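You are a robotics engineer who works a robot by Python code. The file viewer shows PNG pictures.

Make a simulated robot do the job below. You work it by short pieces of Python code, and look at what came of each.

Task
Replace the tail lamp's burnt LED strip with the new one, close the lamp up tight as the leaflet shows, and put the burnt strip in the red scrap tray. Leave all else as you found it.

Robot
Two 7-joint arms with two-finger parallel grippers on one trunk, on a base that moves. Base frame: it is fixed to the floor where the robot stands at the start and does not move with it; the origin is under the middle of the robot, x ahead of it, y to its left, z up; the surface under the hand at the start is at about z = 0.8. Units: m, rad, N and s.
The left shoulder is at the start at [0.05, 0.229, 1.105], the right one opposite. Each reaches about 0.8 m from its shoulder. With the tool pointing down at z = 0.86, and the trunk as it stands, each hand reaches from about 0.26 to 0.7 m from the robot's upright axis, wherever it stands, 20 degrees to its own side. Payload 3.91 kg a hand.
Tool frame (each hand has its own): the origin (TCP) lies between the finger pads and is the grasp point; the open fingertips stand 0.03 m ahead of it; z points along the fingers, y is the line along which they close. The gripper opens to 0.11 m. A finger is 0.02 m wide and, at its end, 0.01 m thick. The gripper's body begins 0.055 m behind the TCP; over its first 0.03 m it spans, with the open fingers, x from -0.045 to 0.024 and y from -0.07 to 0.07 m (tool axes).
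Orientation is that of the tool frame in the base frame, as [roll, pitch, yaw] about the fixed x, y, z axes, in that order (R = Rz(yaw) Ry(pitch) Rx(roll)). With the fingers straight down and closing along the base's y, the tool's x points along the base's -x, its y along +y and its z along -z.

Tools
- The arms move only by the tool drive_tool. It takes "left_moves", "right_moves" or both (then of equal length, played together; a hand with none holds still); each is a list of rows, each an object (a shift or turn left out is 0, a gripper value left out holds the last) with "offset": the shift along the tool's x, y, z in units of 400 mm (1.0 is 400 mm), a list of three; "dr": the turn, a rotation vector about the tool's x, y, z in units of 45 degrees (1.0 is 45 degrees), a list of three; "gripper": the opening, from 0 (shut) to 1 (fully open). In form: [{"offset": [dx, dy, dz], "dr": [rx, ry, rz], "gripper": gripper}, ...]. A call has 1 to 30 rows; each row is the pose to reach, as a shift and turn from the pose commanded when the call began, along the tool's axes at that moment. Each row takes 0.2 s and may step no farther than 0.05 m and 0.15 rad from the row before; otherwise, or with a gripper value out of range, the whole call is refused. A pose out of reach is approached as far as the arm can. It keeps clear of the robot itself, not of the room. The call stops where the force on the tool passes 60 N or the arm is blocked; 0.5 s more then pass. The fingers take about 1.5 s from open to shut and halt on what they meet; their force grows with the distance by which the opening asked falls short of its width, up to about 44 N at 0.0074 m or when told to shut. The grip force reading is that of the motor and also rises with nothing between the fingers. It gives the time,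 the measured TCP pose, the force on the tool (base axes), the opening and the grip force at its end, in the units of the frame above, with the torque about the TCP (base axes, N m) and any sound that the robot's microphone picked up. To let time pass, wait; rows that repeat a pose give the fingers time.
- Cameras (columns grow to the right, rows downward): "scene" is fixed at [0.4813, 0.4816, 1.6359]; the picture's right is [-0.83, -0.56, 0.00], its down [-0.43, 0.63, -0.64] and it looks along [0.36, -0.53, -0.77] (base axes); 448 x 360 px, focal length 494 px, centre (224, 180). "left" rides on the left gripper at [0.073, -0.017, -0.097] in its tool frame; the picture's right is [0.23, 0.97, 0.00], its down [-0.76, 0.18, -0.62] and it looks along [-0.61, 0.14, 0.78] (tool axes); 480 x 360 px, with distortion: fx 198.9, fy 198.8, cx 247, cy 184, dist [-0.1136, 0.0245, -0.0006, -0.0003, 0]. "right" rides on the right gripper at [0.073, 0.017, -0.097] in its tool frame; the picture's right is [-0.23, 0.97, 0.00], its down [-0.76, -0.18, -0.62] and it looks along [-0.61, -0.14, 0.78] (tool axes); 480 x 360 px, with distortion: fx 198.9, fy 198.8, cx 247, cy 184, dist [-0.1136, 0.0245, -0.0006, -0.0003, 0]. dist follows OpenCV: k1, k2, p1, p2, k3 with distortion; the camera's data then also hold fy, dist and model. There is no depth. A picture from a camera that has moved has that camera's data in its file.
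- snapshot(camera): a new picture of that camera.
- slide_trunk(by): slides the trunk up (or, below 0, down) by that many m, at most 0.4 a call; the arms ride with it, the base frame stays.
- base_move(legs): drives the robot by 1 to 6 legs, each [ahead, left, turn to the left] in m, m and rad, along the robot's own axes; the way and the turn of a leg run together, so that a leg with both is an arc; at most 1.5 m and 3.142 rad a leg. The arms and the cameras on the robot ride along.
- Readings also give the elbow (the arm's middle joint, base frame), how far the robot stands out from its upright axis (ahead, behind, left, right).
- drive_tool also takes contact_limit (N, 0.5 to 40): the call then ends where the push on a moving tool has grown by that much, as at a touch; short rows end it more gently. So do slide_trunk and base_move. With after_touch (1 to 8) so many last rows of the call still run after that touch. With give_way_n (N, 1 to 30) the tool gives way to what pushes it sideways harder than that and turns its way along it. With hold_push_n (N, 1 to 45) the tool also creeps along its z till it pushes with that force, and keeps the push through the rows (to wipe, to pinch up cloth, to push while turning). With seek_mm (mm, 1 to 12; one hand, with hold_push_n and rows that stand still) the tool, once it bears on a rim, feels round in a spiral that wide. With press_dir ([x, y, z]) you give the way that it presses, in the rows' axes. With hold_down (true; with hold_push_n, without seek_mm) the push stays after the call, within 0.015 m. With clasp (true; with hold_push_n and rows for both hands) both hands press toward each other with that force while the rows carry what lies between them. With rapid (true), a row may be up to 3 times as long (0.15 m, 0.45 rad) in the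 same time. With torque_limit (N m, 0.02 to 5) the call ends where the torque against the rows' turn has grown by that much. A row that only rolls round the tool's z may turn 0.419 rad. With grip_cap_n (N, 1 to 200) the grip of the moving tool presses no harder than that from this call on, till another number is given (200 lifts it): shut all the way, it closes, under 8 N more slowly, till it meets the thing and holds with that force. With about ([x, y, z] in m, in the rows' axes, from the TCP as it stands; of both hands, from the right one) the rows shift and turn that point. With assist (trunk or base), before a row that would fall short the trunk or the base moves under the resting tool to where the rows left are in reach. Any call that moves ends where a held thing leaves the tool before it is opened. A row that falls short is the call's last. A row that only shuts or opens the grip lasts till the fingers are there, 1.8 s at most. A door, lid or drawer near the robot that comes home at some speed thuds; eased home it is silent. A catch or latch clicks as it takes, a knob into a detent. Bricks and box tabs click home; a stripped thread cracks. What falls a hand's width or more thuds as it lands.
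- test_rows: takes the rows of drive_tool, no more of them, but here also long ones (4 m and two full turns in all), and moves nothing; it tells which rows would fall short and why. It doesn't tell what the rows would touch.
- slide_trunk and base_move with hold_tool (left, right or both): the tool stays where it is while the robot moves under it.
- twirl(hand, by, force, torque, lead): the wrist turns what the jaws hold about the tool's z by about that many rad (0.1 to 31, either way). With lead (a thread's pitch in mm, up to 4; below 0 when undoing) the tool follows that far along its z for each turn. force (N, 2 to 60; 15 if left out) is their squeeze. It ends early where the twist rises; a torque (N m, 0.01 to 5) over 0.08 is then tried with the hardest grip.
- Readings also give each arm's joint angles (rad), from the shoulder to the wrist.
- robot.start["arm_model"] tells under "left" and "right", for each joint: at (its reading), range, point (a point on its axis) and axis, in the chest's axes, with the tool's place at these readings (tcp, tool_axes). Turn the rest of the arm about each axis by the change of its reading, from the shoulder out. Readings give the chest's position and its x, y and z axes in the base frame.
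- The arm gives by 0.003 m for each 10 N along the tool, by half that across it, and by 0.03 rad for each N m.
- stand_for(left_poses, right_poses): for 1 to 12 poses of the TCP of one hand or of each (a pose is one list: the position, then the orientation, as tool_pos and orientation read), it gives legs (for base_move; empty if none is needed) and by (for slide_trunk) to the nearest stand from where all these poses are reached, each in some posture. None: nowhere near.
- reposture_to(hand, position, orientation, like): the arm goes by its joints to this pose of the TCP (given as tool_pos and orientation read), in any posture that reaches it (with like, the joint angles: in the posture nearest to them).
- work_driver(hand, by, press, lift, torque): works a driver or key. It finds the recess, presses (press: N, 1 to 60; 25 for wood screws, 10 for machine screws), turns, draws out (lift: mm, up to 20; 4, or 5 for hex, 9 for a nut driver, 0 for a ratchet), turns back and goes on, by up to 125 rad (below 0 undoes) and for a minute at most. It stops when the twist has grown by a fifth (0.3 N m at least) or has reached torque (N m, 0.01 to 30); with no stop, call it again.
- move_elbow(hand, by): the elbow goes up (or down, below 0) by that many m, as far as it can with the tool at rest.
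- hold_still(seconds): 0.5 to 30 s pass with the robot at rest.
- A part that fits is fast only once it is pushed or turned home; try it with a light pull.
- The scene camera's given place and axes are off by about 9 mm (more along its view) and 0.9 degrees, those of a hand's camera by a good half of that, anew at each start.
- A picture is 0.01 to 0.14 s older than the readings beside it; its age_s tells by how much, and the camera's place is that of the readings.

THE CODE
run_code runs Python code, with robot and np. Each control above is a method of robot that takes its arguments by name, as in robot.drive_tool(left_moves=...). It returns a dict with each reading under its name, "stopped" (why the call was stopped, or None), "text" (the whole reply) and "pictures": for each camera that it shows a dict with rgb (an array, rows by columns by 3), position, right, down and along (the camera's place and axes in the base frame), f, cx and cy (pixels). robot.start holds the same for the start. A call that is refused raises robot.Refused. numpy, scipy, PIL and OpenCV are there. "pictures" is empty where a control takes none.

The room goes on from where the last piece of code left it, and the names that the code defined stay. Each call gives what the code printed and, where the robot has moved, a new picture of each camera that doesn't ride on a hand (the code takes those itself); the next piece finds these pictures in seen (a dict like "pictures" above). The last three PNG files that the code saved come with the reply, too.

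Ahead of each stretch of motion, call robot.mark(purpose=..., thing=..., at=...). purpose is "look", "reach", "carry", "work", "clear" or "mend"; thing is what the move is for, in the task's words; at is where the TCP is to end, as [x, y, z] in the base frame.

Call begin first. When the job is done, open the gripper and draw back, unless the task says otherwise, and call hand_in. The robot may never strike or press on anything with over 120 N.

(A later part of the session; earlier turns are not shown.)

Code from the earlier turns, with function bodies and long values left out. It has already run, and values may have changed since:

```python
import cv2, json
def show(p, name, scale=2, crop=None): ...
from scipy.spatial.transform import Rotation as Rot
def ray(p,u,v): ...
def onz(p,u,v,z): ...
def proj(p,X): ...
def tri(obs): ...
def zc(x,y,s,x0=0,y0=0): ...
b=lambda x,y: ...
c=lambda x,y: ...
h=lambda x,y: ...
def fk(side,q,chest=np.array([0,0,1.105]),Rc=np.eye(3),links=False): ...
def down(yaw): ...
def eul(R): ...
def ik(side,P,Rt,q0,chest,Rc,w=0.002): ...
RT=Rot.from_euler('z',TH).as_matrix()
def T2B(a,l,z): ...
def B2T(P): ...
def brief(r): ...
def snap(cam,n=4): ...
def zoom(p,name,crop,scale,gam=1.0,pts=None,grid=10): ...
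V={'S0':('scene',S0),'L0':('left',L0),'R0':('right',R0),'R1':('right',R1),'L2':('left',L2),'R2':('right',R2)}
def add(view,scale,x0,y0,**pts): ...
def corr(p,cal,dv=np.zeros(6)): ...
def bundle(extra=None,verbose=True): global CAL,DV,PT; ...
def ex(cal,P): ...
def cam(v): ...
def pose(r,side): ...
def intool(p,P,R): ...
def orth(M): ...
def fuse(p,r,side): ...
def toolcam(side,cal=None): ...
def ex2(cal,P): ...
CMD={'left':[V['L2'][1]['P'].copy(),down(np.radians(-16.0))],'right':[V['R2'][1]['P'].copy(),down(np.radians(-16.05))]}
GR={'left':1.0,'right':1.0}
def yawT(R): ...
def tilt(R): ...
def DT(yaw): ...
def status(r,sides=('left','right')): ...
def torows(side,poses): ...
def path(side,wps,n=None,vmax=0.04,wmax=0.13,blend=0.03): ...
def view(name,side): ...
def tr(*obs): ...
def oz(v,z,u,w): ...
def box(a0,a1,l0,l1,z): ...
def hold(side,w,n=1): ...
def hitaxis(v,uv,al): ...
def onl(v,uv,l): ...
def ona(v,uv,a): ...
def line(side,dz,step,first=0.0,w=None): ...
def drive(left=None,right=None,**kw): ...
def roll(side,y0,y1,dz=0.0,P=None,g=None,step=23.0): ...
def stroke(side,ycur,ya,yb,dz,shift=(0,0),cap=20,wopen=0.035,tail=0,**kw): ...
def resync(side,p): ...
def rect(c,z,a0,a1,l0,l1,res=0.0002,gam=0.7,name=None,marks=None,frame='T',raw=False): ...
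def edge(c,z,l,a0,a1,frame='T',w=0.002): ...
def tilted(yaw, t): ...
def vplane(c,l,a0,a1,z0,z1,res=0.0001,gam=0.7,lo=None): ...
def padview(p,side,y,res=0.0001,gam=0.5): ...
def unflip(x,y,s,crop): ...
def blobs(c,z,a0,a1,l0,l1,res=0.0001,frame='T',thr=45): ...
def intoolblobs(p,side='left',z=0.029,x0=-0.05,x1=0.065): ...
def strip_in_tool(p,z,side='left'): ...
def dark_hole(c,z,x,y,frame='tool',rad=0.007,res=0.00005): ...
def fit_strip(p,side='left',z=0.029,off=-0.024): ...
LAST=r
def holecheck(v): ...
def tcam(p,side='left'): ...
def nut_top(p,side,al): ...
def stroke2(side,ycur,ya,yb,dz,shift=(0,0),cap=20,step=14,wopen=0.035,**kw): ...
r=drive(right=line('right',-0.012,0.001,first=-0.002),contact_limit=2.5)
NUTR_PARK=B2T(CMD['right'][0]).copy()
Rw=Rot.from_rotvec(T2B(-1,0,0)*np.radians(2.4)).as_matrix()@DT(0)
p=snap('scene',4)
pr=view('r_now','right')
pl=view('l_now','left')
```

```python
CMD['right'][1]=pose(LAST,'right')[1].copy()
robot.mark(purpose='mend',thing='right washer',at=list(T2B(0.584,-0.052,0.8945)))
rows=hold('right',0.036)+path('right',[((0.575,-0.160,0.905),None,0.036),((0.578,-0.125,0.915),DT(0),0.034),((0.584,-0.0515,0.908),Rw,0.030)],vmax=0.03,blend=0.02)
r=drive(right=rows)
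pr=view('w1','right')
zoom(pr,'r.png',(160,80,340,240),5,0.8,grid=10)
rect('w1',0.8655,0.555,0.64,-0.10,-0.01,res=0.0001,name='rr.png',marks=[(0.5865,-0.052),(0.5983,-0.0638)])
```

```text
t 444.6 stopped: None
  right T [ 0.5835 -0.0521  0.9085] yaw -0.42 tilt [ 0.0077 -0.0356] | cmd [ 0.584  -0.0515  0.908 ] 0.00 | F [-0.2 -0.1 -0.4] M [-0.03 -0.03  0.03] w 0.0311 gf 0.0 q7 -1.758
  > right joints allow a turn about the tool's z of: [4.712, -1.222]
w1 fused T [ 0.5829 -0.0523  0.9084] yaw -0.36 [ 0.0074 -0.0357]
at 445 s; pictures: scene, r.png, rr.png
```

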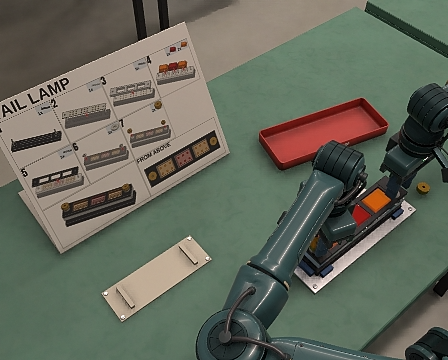

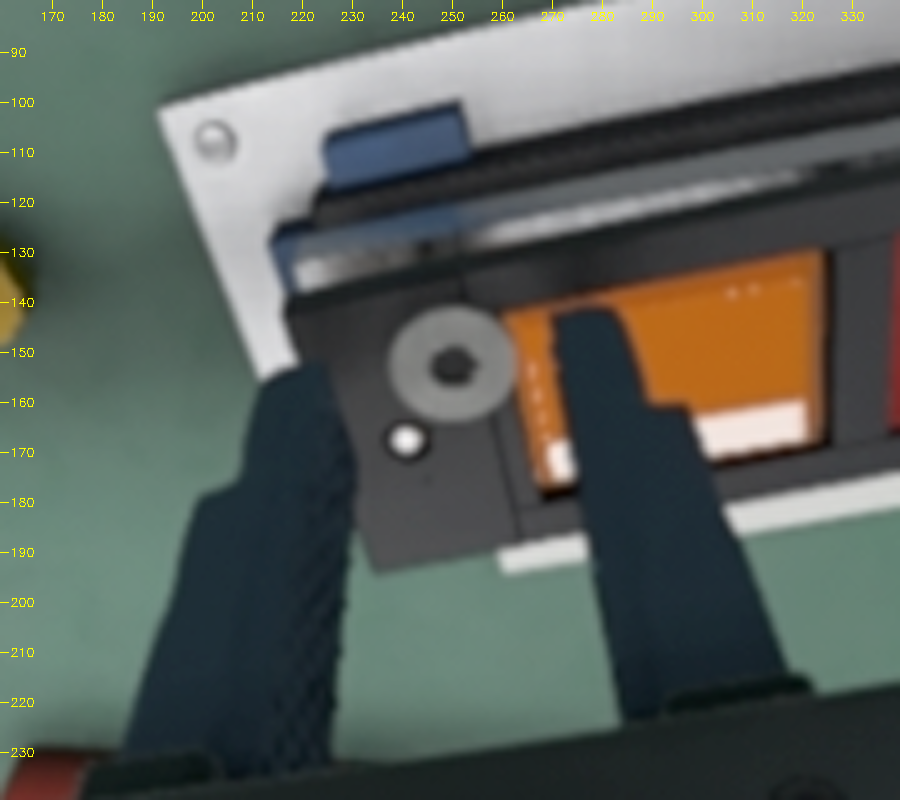

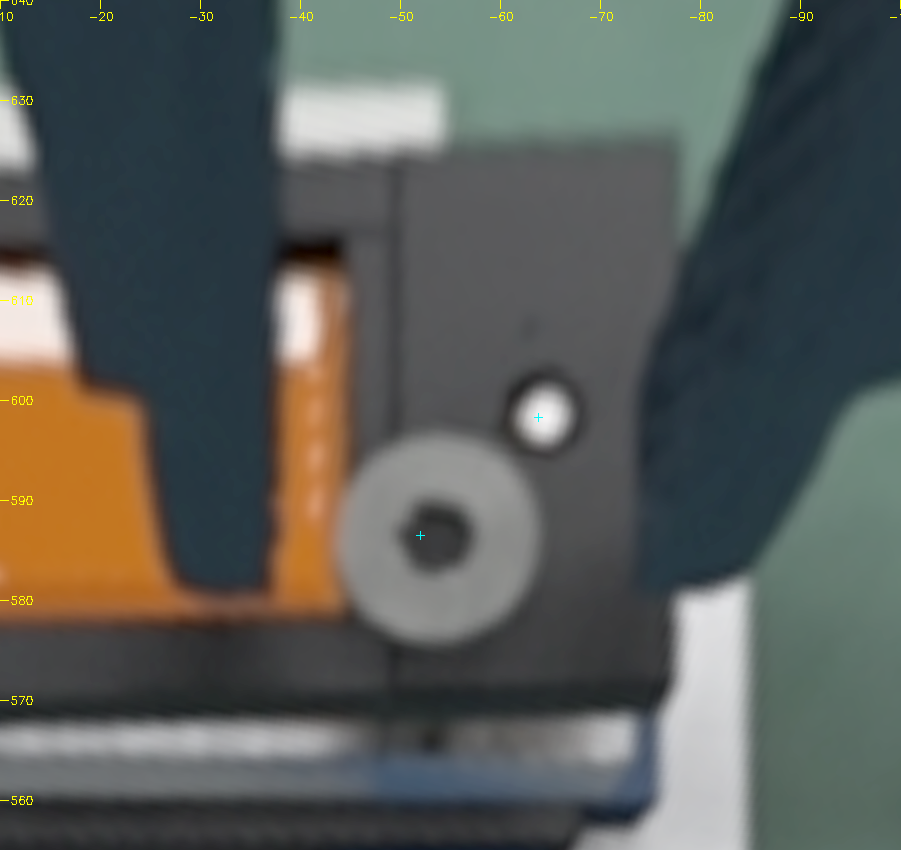

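```python
rows=line('right',-0.018,0.001,first=-0.009)
r=drive(right=rows,contact_limit=2.0)
pr=view('w2','right')
zoom(pr,'r.png',(190,110,310,210),8,0.8,grid=10)
```

```text
t 446.7 stopped: stopped in row 7 (right hand): the force on the tool changed by as much as was asked; the commanded pose now lies on the row's line, as far along as the tool got
  right T [ 0.5838 -0.0507  0.8942] yaw -0.25 tilt [ 0.0059 -0.0336] | cmd [ 0.5838 -0.0507  0.8942] 0.00 | F [0.5 0.8 0.5] M [-0.01  0.03  0.  ] w 0.0311 gf 0.0 q7 -1.765
  > right joints allow a turn about the tool's z of: [4.887, -1.222]
  > stopped in row 7 (right hand): the force on the tool changed by as much as was asked; the commanded pose now lies on the row's line, as far along as the tool got
w2 fused T [ 0.5836 -0.0508  0.8943] yaw -0.24 [ 0.0062 -0.0343]
at 447 s; pictures: scene, r.png
```

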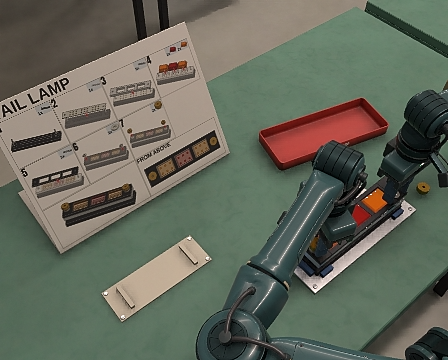

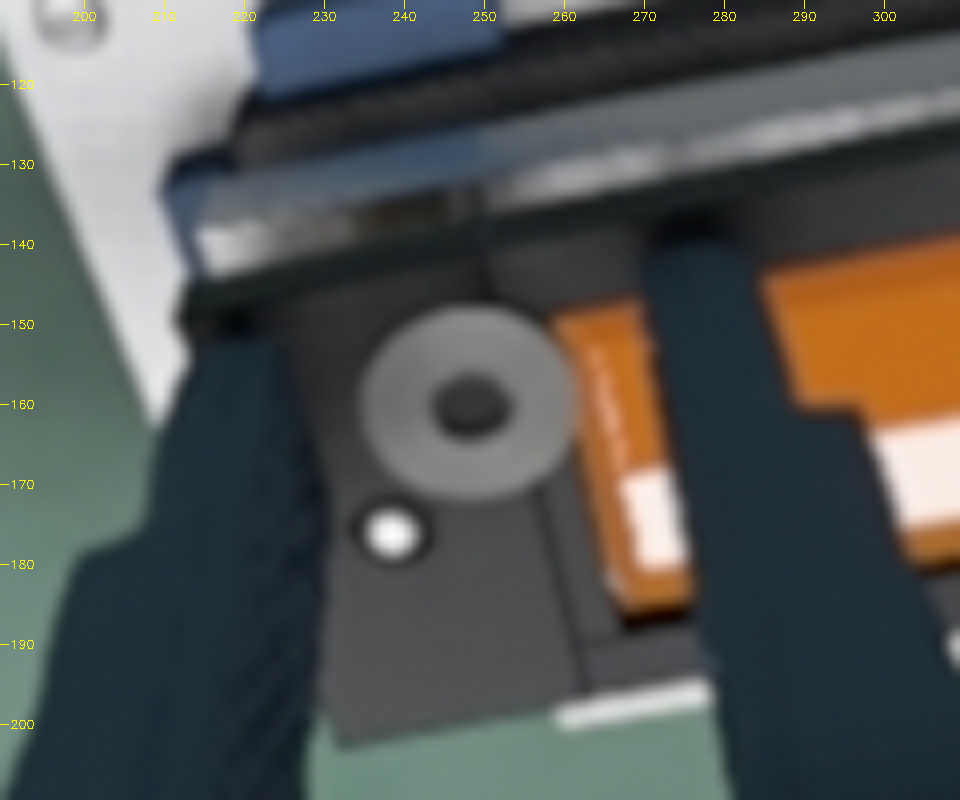

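```python
r=drive(right=hold('right',0.0,1)+hold('right',0.0,2),grip_cap_n=8)
pr=view('w3','right')
zoom(pr,'r.png',(190,110,310,210),8,0.8,grid=10)
```

```text
t 448.5 stopped: None
  right T [ 0.5837 -0.0503  0.8945] yaw -0.25 tilt [ 0.0008 -0.0396] | cmd [ 0.584  -0.0515  0.8942] 0.00 | F [ 0.3 -0.5 -0.1] M [ 0.01  0.01 -0.01] w 0.0182 gf 8.5 q7 -1.765
  > left_mean force: [-0.29, -0.28, 0.1]
  > right_mean force: [0.05, -0.17, 0.13]
  > right joints allow a turn about the tool's z of: [4.887, -1.222]
w3 fused T [ 0.5837 -0.0501  0.8953] yaw -0.20 [ 0.0014 -0.0399]
at 449 s; pictures: scene, r.png
```

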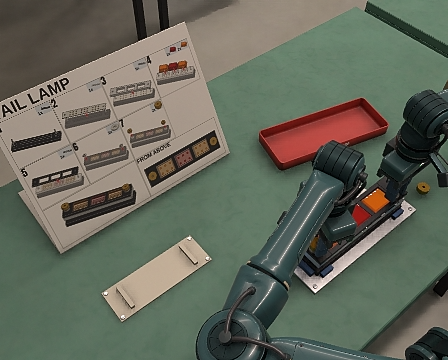

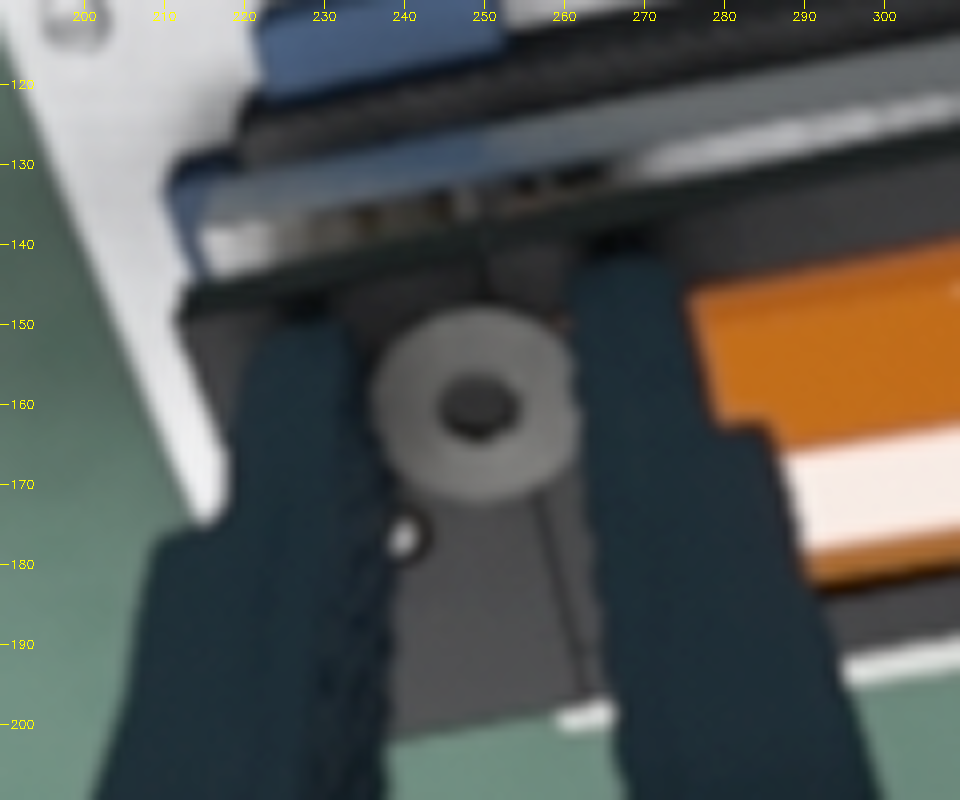

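```python
robot.mark(purpose='mend',thing='right washer',at=list(T2B(0.584,-0.0515,0.8995)))
r=drive(right=line('right',0.0055,0.002))
pr=view('w4','right')
zoom(pr,'r.png',(190,110,310,210),8,0.8,grid=10)
for v in ('w3','w4'):
    tc=tcam(V[v][1],'right')
    print(v,dark_hole(tc,0.029,-0.002,0.0))
```

```text
t 449.4 stopped: None
  right T [ 0.5832 -0.0515  0.9   ] yaw -0.19 tilt [ 0.0019 -0.0426] | cmd [ 0.584  -0.0515  0.8997] 0.00 | F [ 0.1  0.2 -0.2] M [ 0.02  0.03 -0.03] w 0.0182 gf 8.7 q7 -1.763
  > right joints allow a turn about the tool's z of: [4.712, -1.222]
w4 fused T [ 0.5831 -0.0512  0.9003] yaw -0.15 [ 0.001  -0.0417]
w3 (array([-0.0015, -0.0006]), np.float64(0.00804024594058329))
w4 (array([-0.0015, -0.0005]), np.float64(0.007490772105496111))
at 449 s; pictures: scene, r.png
```

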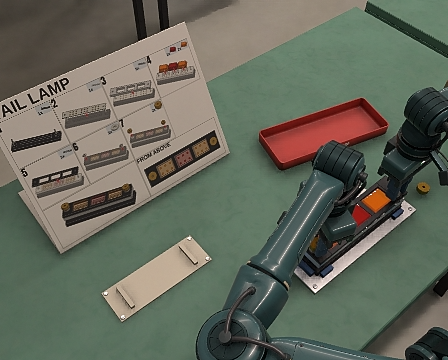

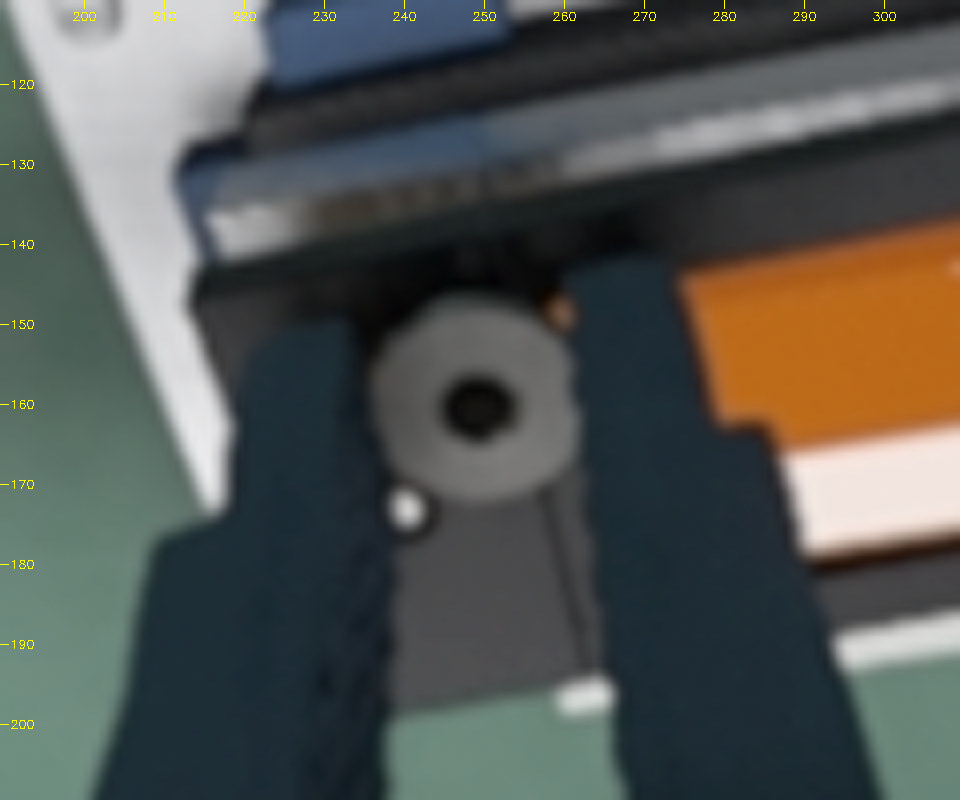

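```python
robot.mark(purpose='mend',thing='left thumb nut and right washer',at=list(T2B(0.5977,0.1517,0.8956)))
PL=CMD['left'][0].copy()
lrows=hold('left',0.035)+roll('left',252,-38,P=PL)+[(PL,DT(-38),0.0)]
rr=path('right',[((0.5968,-0.0633,0.9005),DT(0),None)],n=8)
rrows=hold('right',None,1)+rr
# the grip cap is shared by the moving tools: wind back first, close the left afterwards with its own cap
r=drive(left=lrows[:-1],right=rrows)
r=drive(left=lrows[-1:],grip_cap_n=20)
print(r['right_width'],r['right_grasp_force'])
r=drive(left=roll('left',-38,252,dz=0.0008))
print(r['right_width'],r['right_grasp_force'])
pr=view('w5','right')
zoom(pr,'r.png',(170,100,330,220),6,0.8,grid=10)
p=snap('scene',4); zoom(p,'s.png',(280,140,448,310),5,0.8)
```

```text
t 453.1 stopped: None
  left T [0.5983 0.153  0.8934] yaw -38.41 tilt [-0.0086 -0.0028] | cmd [0.5977 0.1517 0.8948] -38.00 | F [-0.3  0.   0.1] M [ 0.01 -0.02  0.03] w 0.0346 gf 0.1 q7 -2.498
  right T [ 0.5968 -0.0636  0.9003] yaw -0.13 tilt [0.005  0.0046] | cmd [ 0.5968 -0.0633  0.9005] 0.00 | F [ 0.   0.  -0.1] M [ 0.01 -0.03  0.01] w 0.0182 gf 8.6 q7 -1.836
  > left joints allow a turn about the tool's z of: [0.524, -5.585]
  > right joints allow a turn about the tool's z of: [4.887, -1.047]
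t 454.1 stopped: None
  left T [0.5982 0.1531 0.8933] yaw -38.18 tilt [-0.0088 -0.0015] | cmd [0.5977 0.1517 0.8948] -38.00 | F [ 0.6 -1.  -0.1] M [ 0.03 -0.02  0.01] w 0.0251 gf 21.1 q7 -2.494
  > left_mean force: [0.04, 0.13, 0.12]
  > right_mean force: [-0.3, 0.34, 0.03]
  > left joints allow a turn about the tool's z of: [0.524, -5.585]
0.0182 8.7
t 457.3 stopped: None
  left T [0.5984 0.1532 0.8941] yaw -107.96 tilt [0.0009 0.0008] | cmd [0.5977 0.1517 0.8956] -108.00 | F [-1.3 -1.2  0.4] M [0. 0. 0.] w 0.0251 gf 21.0 q7 2.545
  > left joints allow a turn about the tool's z of: [5.585, -0.524]
0.0182 8.7
w5 fused T [ 0.5962 -0.0633  0.9008] yaw -0.13 [0.0044 0.0036]
at 457 s; pictures: scene, r.png, s.png
```

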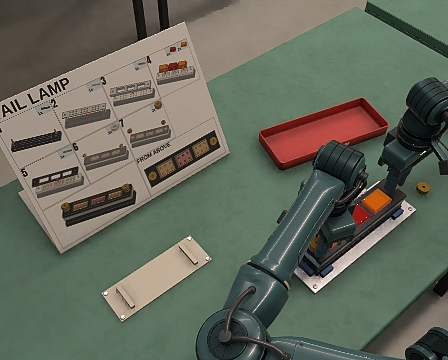

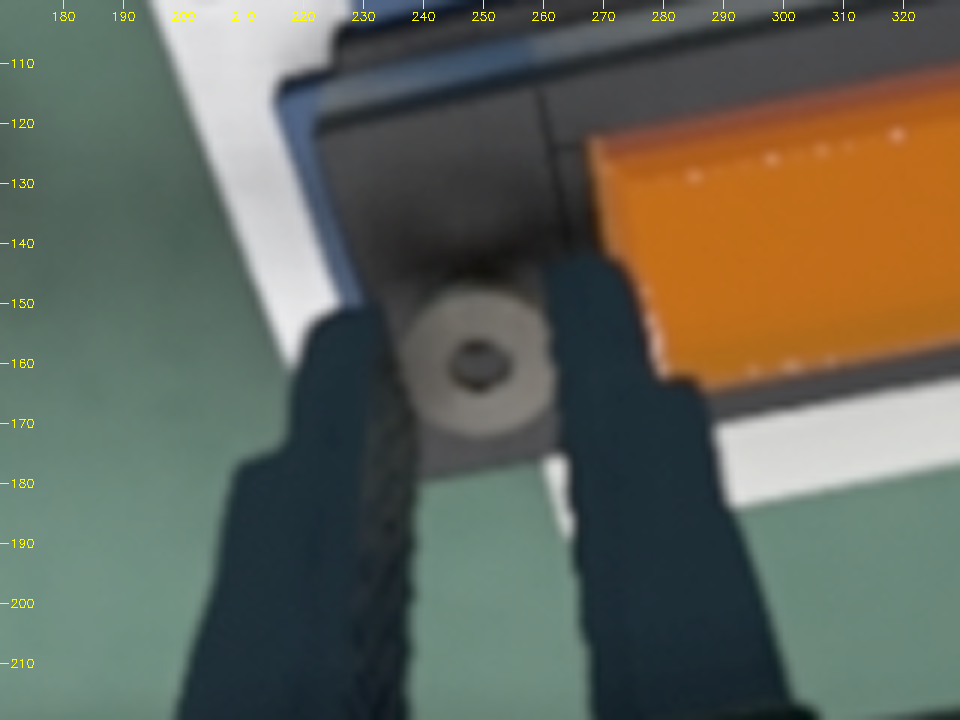

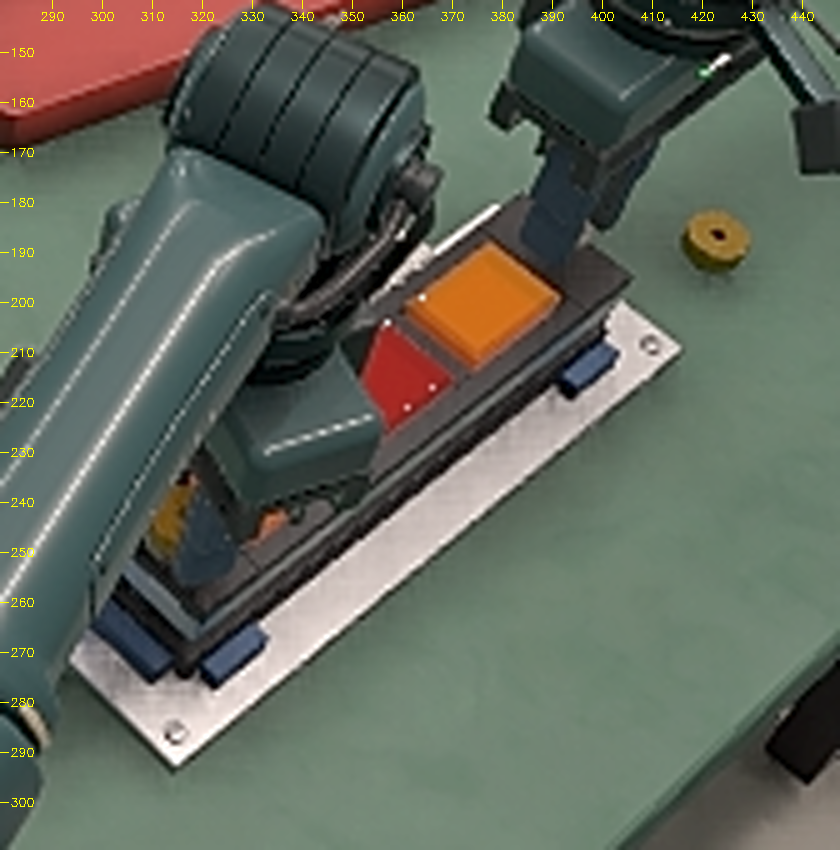

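```python
for z in (0.854,0.856,0.858):
    print(z, oz('w5',z,222.3,121.7), oz('w5',z,250,178.2), oz('w5',z,259,115))
print('raised', [oz('w1',0.8643,*zc(x,y,5,160,80)) for x,y in ((287,315),(372,573))])
rect('w5',0.8548,0.555,0.64,-0.10,-0.01,res=0.0001,name='rr.png',marks=[(0.5983,-0.0638)])
tc=tcam(V['w5'][1],'right'); h=dark_hole(tc,0.029,-0.002,0.0); print(h)
pw=V['w5'][1]; print('washer at',B2T(pw['P']+pw['R']@np.array([h[0][0],h[0][1],0.029])))
for v,zz in (('w1',0.8645),('w2',0.8645)):
    c=cam(v)
    im,As,ls=rect(c,zz,0.592,0.605,-0.071,-0.058,res=0.00005,raw=True)
    g=im.astype(float).mean(2); m=g>0.5*(g.max()+np.median(g)); 
    n,lab,st_,cen=cv2.connectedComponentsWithStats(m.astype(np.uint8)); i=lab[len(As)//2,len(ls)//2]
    print(v,'stud',As[0]-0.00005*cen[i][1],ls[0]-0.00005*cen[i][0])
```

```text
0.854 [ 0.571  -0.0777  0.854 ] [ 0.6267 -0.0691  0.854 ] [ 0.5723 -0.0503  0.854 ]
0.856 [ 0.5703 -0.0773  0.856 ] [ 0.6252 -0.0688  0.856 ] [ 0.5716 -0.0503  0.856 ]
0.858 [ 0.5697 -0.0769  0.858 ] [ 0.6238 -0.0685  0.858 ] [ 0.5709 -0.0503  0.858 ]
raised [array([ 0.5724, -0.077 ,  0.8643]), array([ 0.6272, -0.0785,  0.8643])]
(array([-0.0015, -0.0006]), np.float64(0.008372657059396153))
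washer at [ 0.5978 -0.0638  0.8718]
w1 stud 0.5990280250726744 -0.06462931504360465
w2 stud 0.5982162379421222 -0.06384501607717043
at 457 s; pictures: rr.png
```

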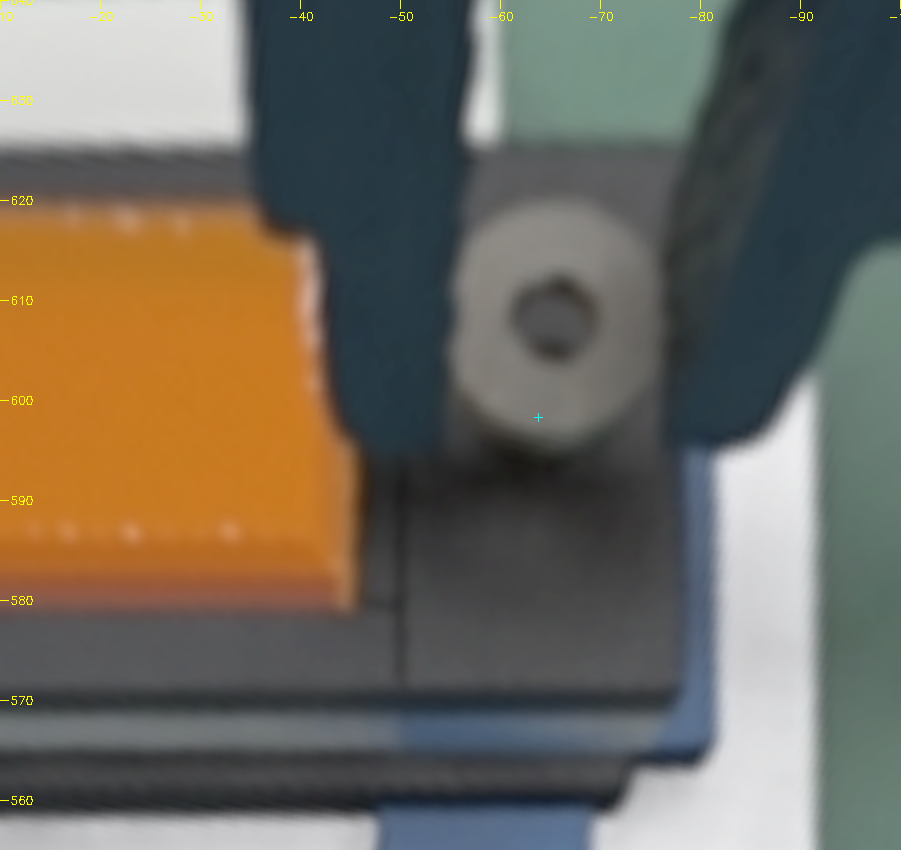

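```python
robot.mark(purpose='mend',thing='right washer',at=list(T2B(0.5971,-0.0634,0.8918)))
P0=CMD['right'][0].copy(); R=CMD['right'][1].copy()
zs=[0.8985,0.8972,0.8960,0.8950,0.8940,0.8930,0.8918]
rows=[(T2B(0.5971,-0.0634,z),R,None) for z in zs]
r=drive(right=rows,contact_limit=1.5)
pr=view('w6','right')
zoom(pr,'r.png',(200,115,300,205),10,0.8,grid=10)
```

```text
t 459.2 stopped: stopped in row 7 (right hand): the force on the tool changed by as much as was asked; the commanded pose now lies on the row's line, as far along as the tool got
  right T [ 0.5972 -0.0631  0.8949] yaw -0.13 tilt [0.005  0.0046] | cmd [ 0.5972 -0.0631  0.8949] 0.00 | F [ 0.5 -0.7  0.8] M [-0.03  0.    0.03] w 0.0182 gf 8.5 q7 -1.84
  > right joints allow a turn about the tool's z of: [4.887, -1.047]
  > stopped in row 7 (right hand): the force on the tool changed by as much as was asked; the commanded pose now lies on the row's line, as far along as the tool got
w6 fused T [ 0.5974 -0.0628  0.8951] yaw -0.17 [0.0046 0.0043]
at 459 s; pictures: scene, r.png
```

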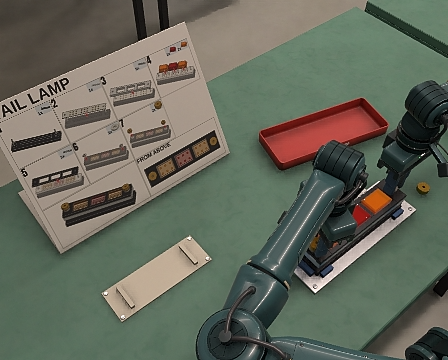

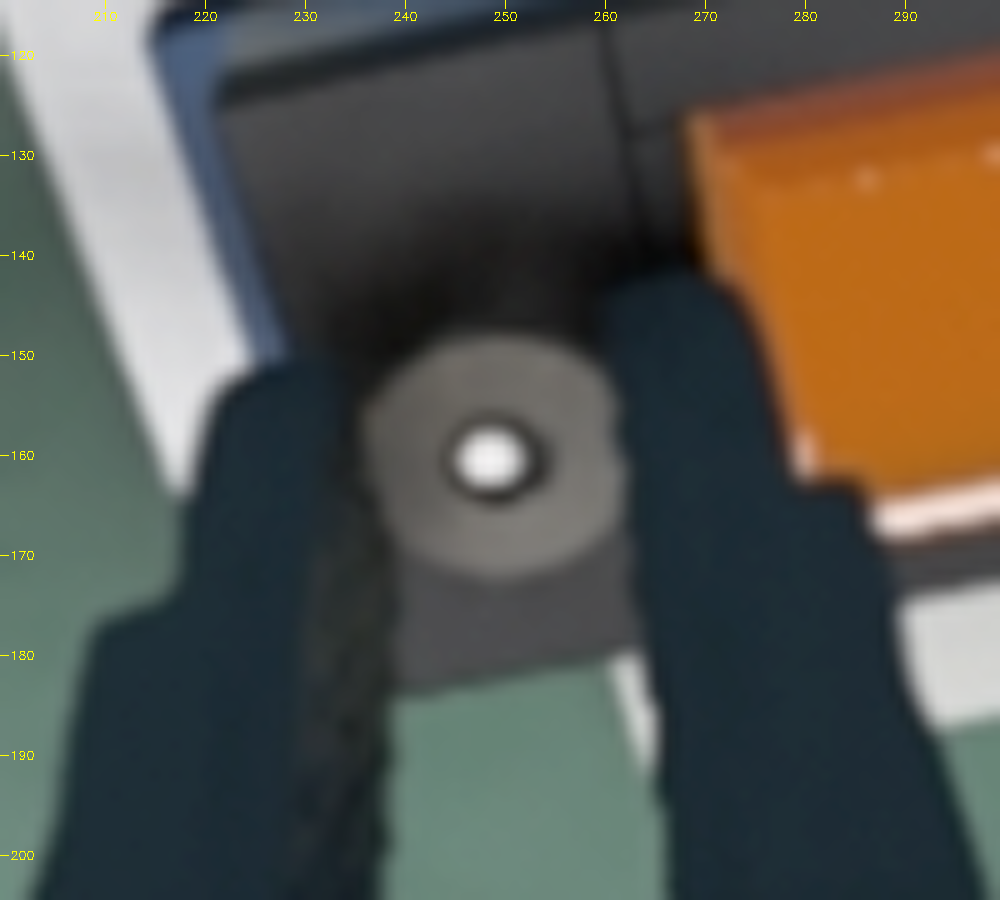

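```python
P0=B2T(CMD['right'][0]); R=CMD['right'][1].copy()
rows=[(T2B(P0[0]-0.0001,P0[1]-0.0007,z),R,None) for z in (0.8945,0.8937,0.8929,0.8921,0.8915)]
r=drive(right=rows,contact_limit=2.5)
pr=view('w7','right')
zoom(pr,'r.png',(200,115,300,205),10,0.8,grid=10)
```

```text
t 460.4 stopped: None
  right T [ 0.5956 -0.0635  0.8916] yaw -0.13 tilt [0.005  0.0046] | cmd [ 0.597  -0.0641  0.8915] 0.00 | F [-0.1  0.2  0. ] M [-0.03  0.    0.03] w 0.0182 gf 8.7 q7 -1.841
  > right joints allow a turn about the tool's z of: [4.887, -1.047]
w7 fused T [ 0.596  -0.064   0.8919] yaw -0.20 [0.0039 0.0046]
at 460 s; pictures: scene, r.png
```

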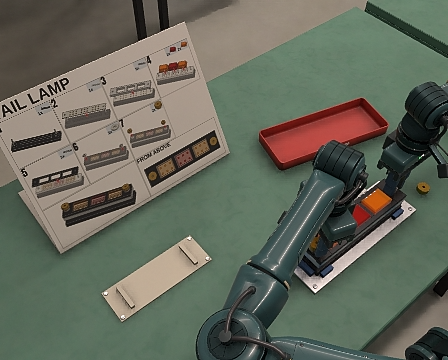

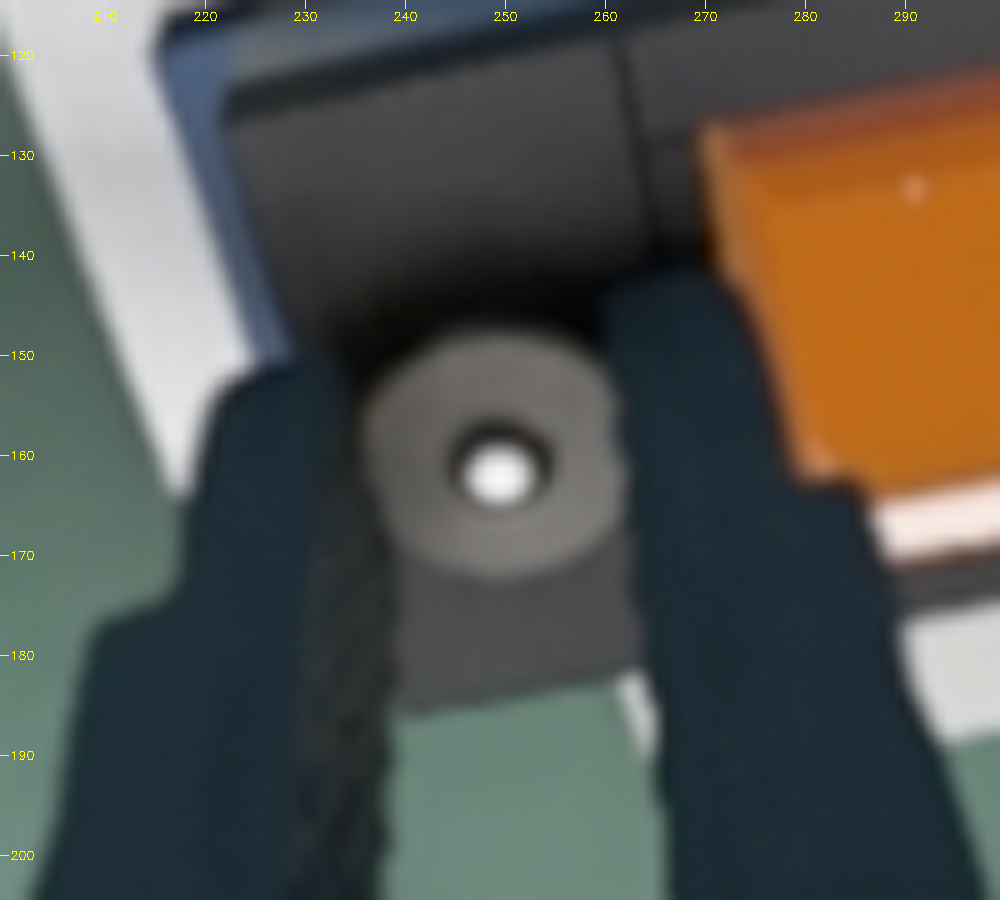

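```python
robot.mark(purpose='clear',thing='right washer',at=list(T2B(0.595,-0.066,0.905)))
r=drive(right=hold('right',0.0245,2),quiet=True)
pr=view('w8','right')
zoom(pr,'r0.png',(200,115,300,205),8,0.8,grid=10)
robot.mark(purpose='reach',thing='right thumb nut',at=list(T2B(0.575,-0.160,0.8354)))
rows=path('right',[((0.597,-0.064,0.908),None,0.030),((0.578,-0.150,0.908),None,0.036),((0.575,-0.160,0.885),None,0.038),((0.575,-0.160,0.856),None,0.038)],vmax=0.03,blend=0.012)
r=drive(right=rows)
pr=view('n1','right')
zoom(pr,'r.png',(0,0,480,360),2,0.8,grid=20)
rect('n1',0.8145,0.545,0.605,-0.19,-0.13,res=0.0001,name='rr.png',marks=[(0.575,-0.160)])
```

```text
w8 fused T [ 0.5959 -0.0641  0.892 ] yaw -0.19 [0.0037 0.0047]
t 463.1 stopped: None
  right T [ 0.5738 -0.1603  0.8569] yaw -0.08 tilt [0.007  0.0056] | cmd [ 0.575 -0.16   0.856] -0.00 | F [0. 0. 0.] M [-0.03  0.02  0.  ] w 0.038 gf 0.1 q7 -2.019
  > right joints allow a turn about the tool's z of: [5.061, -0.873]
n1 fused T [ 0.5738 -0.1604  0.8564] yaw -0.10 [0.0071 0.0053]
at 463 s; pictures: scene, r0.png, r.png, rr.png
```

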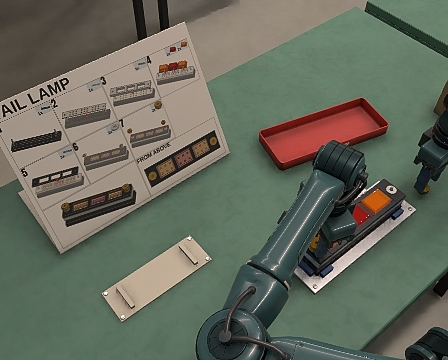

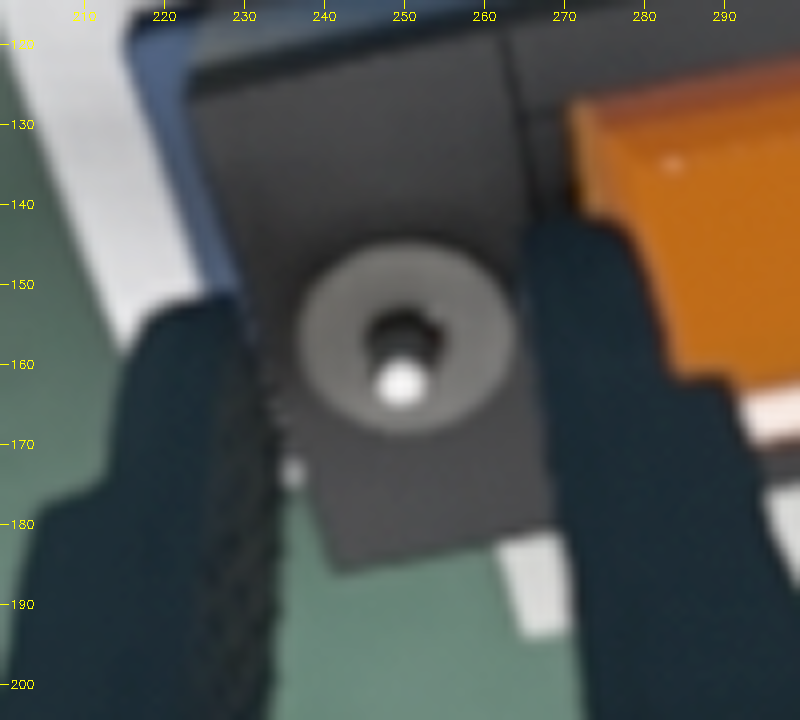

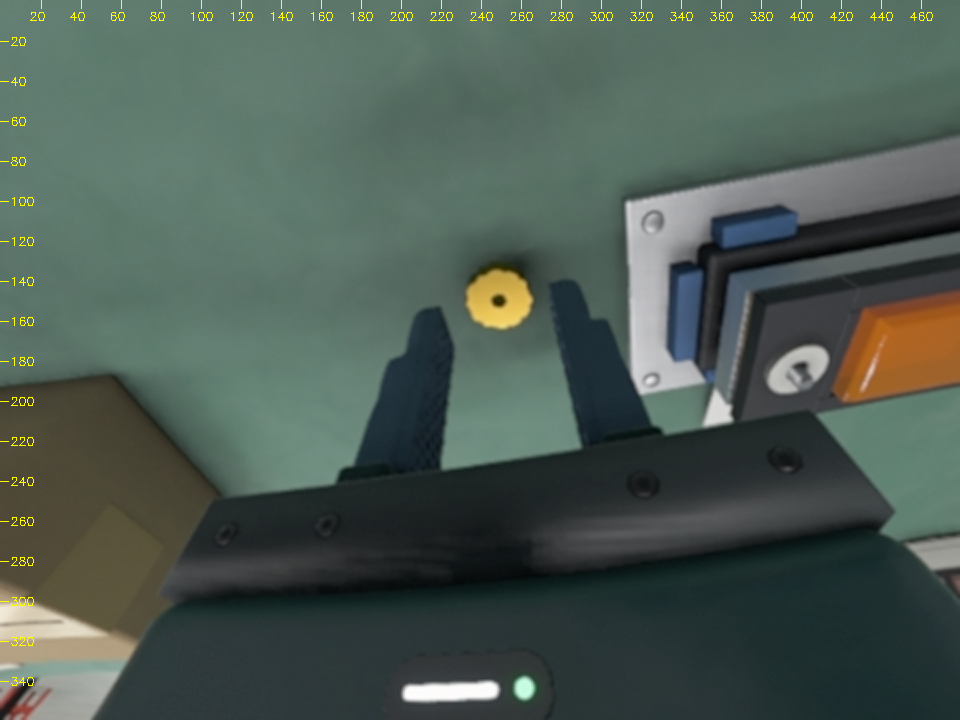

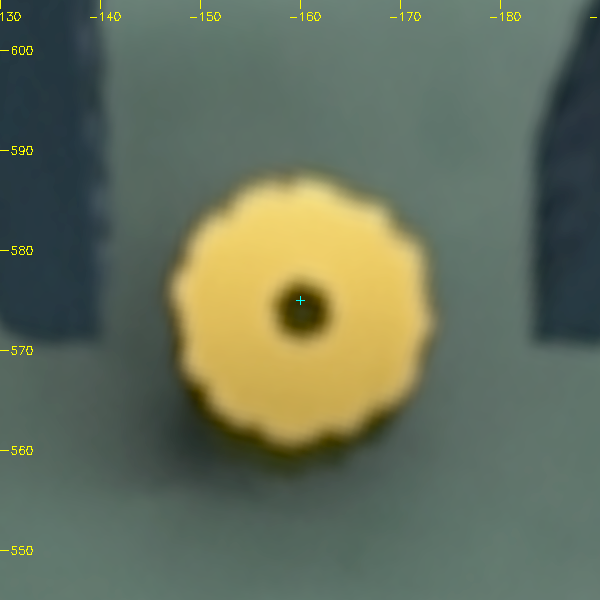

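```python
def retilt(side,da,dl):
    # tell the bookkeeping that the tool's z really leans by (da,dl) more than believed
    z=np.array([0,0,-1.0]); z2=z+T2B(da,dl,0); z2/=np.linalg.norm(z2)
    ax=np.cross(z,z2); CMD[side][1]=Rot.from_rotvec(ax).as_matrix()@CMD[side][1]
retilt('right',0.004,0.003)
rows=path('right',[((0.5747,-0.160,0.836),DT(0),0.036)],n=4)+[(T2B(0.5747,-0.160,0.836),DT(0),0.0)]*2
r=drive(right=rows,grip_cap_n=20)
pr=view('n2','right')
print(nut_top(pr,'right',(0.574,-0.1602)))
zoom(pr,'r.png',(200,115,300,205),8,0.8,grid=10)
```

```text
t 465.4 stopped: None
  right T [ 0.5734 -0.1598  0.8357] yaw -0.19 tilt [-0.     -0.0026] | cmd [ 0.5747 -0.16    0.836 ] 0.00 | F [-0.5 -0.4 -0.2] M [0.03 0.02 0.01] w 0.0242 gf 21.4 q7 -2.021
  > left_mean force: [-0.07, -0.05, 0.06]
  > right_mean force: [-0.01, -0.35, -0.27]
  > right joints allow a turn about the tool's z of: [5.061, -0.873]
n2 fused T [ 0.5739 -0.1599  0.8356] yaw -0.19 [ 0.0011 -0.0022]
(array([-0.0007, -0.0003]), array([ 0.574 , -0.1602,  0.8145]))
at 465 s; pictures: scene, r.png
```

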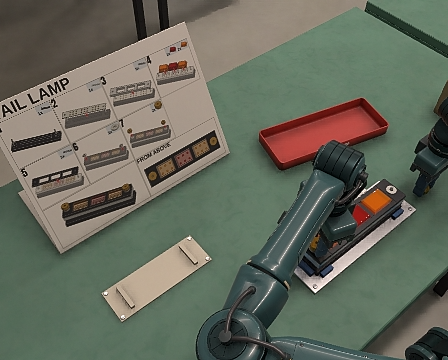

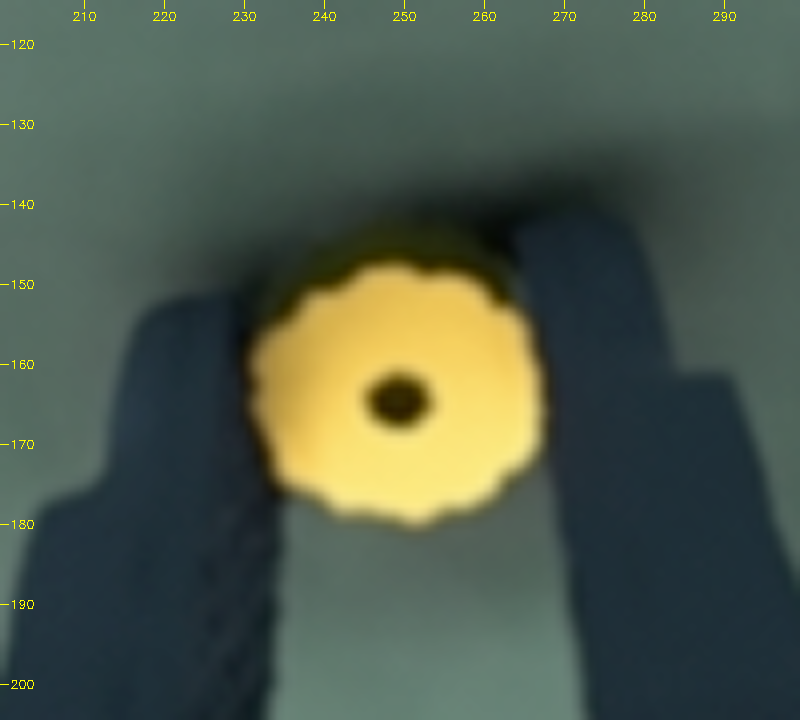

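```python
st=oz('w8',0.8645,249.6,162.4); print('stud',st, oz('w7',0.8645,249.3,161.9), oz('w6',0.8645,248.6,160.5))
robot.mark(purpose='carry',thing='right thumb nut',at=list(T2B(0.5983,-0.0642,0.900)))
rows=path('right',[((0.576,-0.158,0.895),DT(6),None),((0.585,-0.12,0.916),DT(18),None),((0.5986,-0.0640,0.914),DT(33),None),((0.5986,-0.0640,0.9065),DT(35),None)],vmax=0.025,blend=0.012)
r=drive(right=rows)
pr=view('n3','right')
zoom(pr,'r.png',(190,100,310,210),8,0.8,grid=10)
print(nut_top(pr,'right',(0.5983,-0.0642)))
```

```text
stud [ 0.5982 -0.0643  0.8645] [ 0.5977 -0.0643  0.8645] [ 0.5998 -0.0638  0.8645]
t 467.7 stopped: None
  right T [ 0.5983 -0.063   0.9065] yaw 34.77 tilt [ 0.002 -0.003] | cmd [ 0.5986 -0.064   0.9065] 35.00 | F [-0.   0.4 -0.4] M [-0.01 -0.01  0.03] w 0.0242 gf 21.5 q7 -2.452
  > right joints allow a turn about the tool's z of: [5.411, -0.524]
n3 fused T [ 0.5985 -0.063   0.9063] yaw 34.84 [ 0.0014 -0.0028]
(array([-0.0007, -0.0002]), array([ 0.598 , -0.0634,  0.8865]))
at 468 s; pictures: scene, r.png
```

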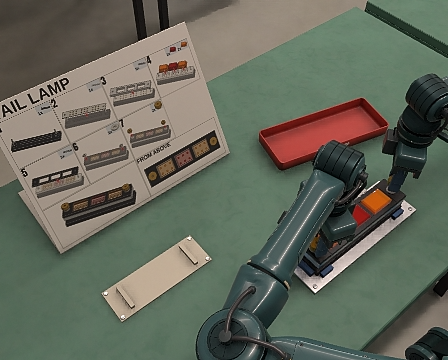

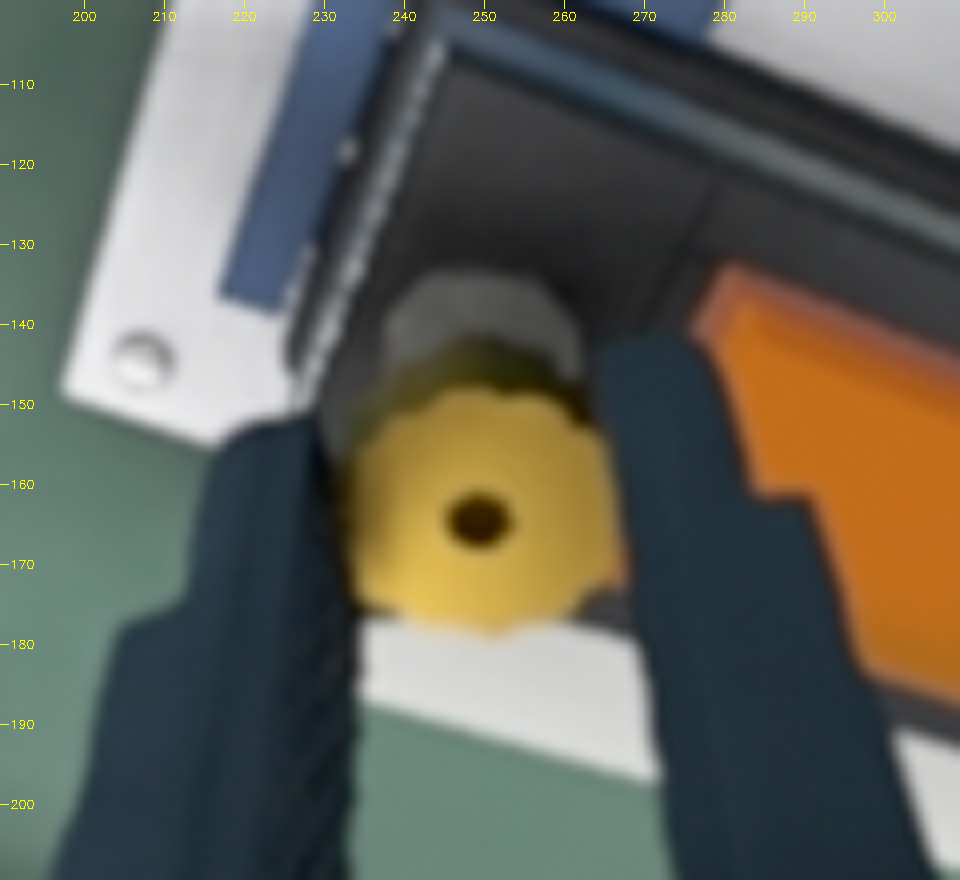

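```python
R=CMD['right'][1].copy()
rows=[(T2B(0.5986,-0.0646,z),R,None) for z in (0.9045,0.903,0.902,0.901,0.900,0.899,0.898,0.897,0.896)]
r=drive(right=rows,contact_limit=3.0)
pr=view('n4','right')
zoom(pr,'r.png',(190,100,310,210),8,0.8,grid=10)
print(nut_top(pr,'right',(0.5983,-0.0642)))
```

```text
t 470.0 stopped: stopped in row 9 (right hand): the force on the tool changed by as much as was asked; the commanded pose now lies on the row's line, as far along as the tool got
  right T [ 0.5969 -0.0637  0.8988] yaw 34.77 tilt [ 0.0009 -0.0013] | cmd [ 0.5969 -0.0637  0.8988] 35.00 | F [-0.3 -0.3  0.7] M [ 0.01  0.   -0.02] w 0.0241 gf 21.8 q7 -2.452
  > right joints allow a turn about the tool's z of: [5.585, -0.524]
  > stopped in row 9 (right hand): the force on the tool changed by as much as was asked; the commanded pose now lies on the row's line, as far along as the tool got
n4 fused T [ 0.5978 -0.064   0.8991] yaw 34.76 [ 0.0015 -0.0015]
(array([-0.0007, -0.0002]), array([ 0.5982, -0.0639,  0.8777]))
at 470 s; pictures: scene, r.png
```

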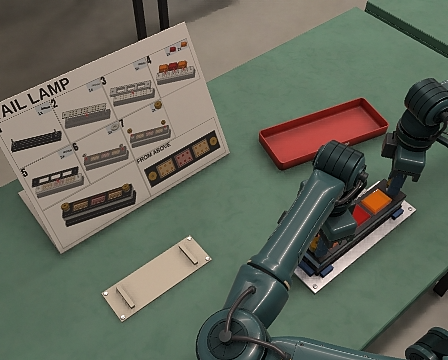

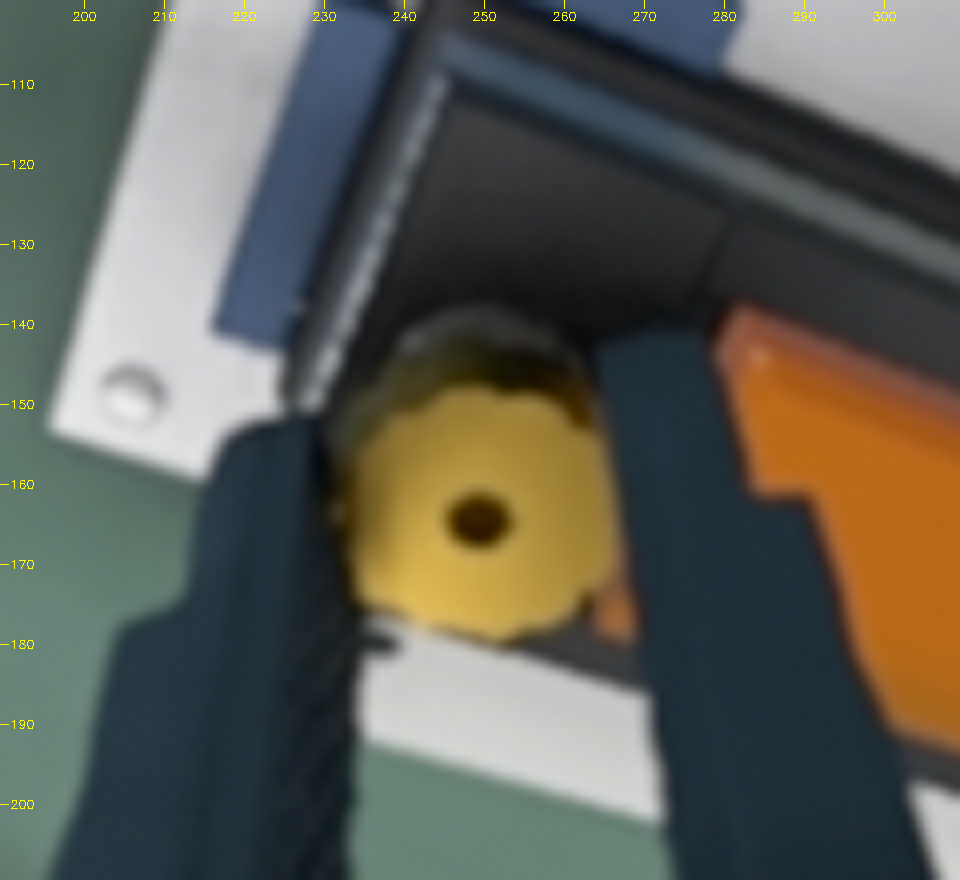

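```python
print(B2T(CMD['right'][0]))
robot.mark(purpose='work',thing='right thumb nut',at=list(T2B(0.5983,-0.0642,0.894)))
r=drive(right=roll('right',35,-255,dz=0.0,step=20),hold_push_n=4,torque_limit=0.15)
pr=view('n5','right')
zoom(pr,'r.png',(170,80,330,220),6,0.8,grid=10)
print(nut_top(pr,'right',(0.5983,-0.0642)))
```

```text
[ 0.5986 -0.0646  0.8988]
t 473.6 stopped: None
  right T [ 0.5981 -0.0651  0.8979] yaw 104.67 tilt [-0.0005  0.0081] | cmd [ 0.5986 -0.0646  0.8988] 105.00 | F [1.8 1.  1.1] M [-0.04  0.02 -0.02] w 0.0241 gf 20.3 q7 2.555
  > right joints allow a turn about the tool's z of: [0.524, -5.585]
n5 fused T [ 0.5981 -0.0645  0.8979] yaw 104.71 [-0.      0.0074]
(array([-0.0012, -0.0005]), array([ 0.5984, -0.0642,  0.8776]))
at 474 s; pictures: scene, r.png
```

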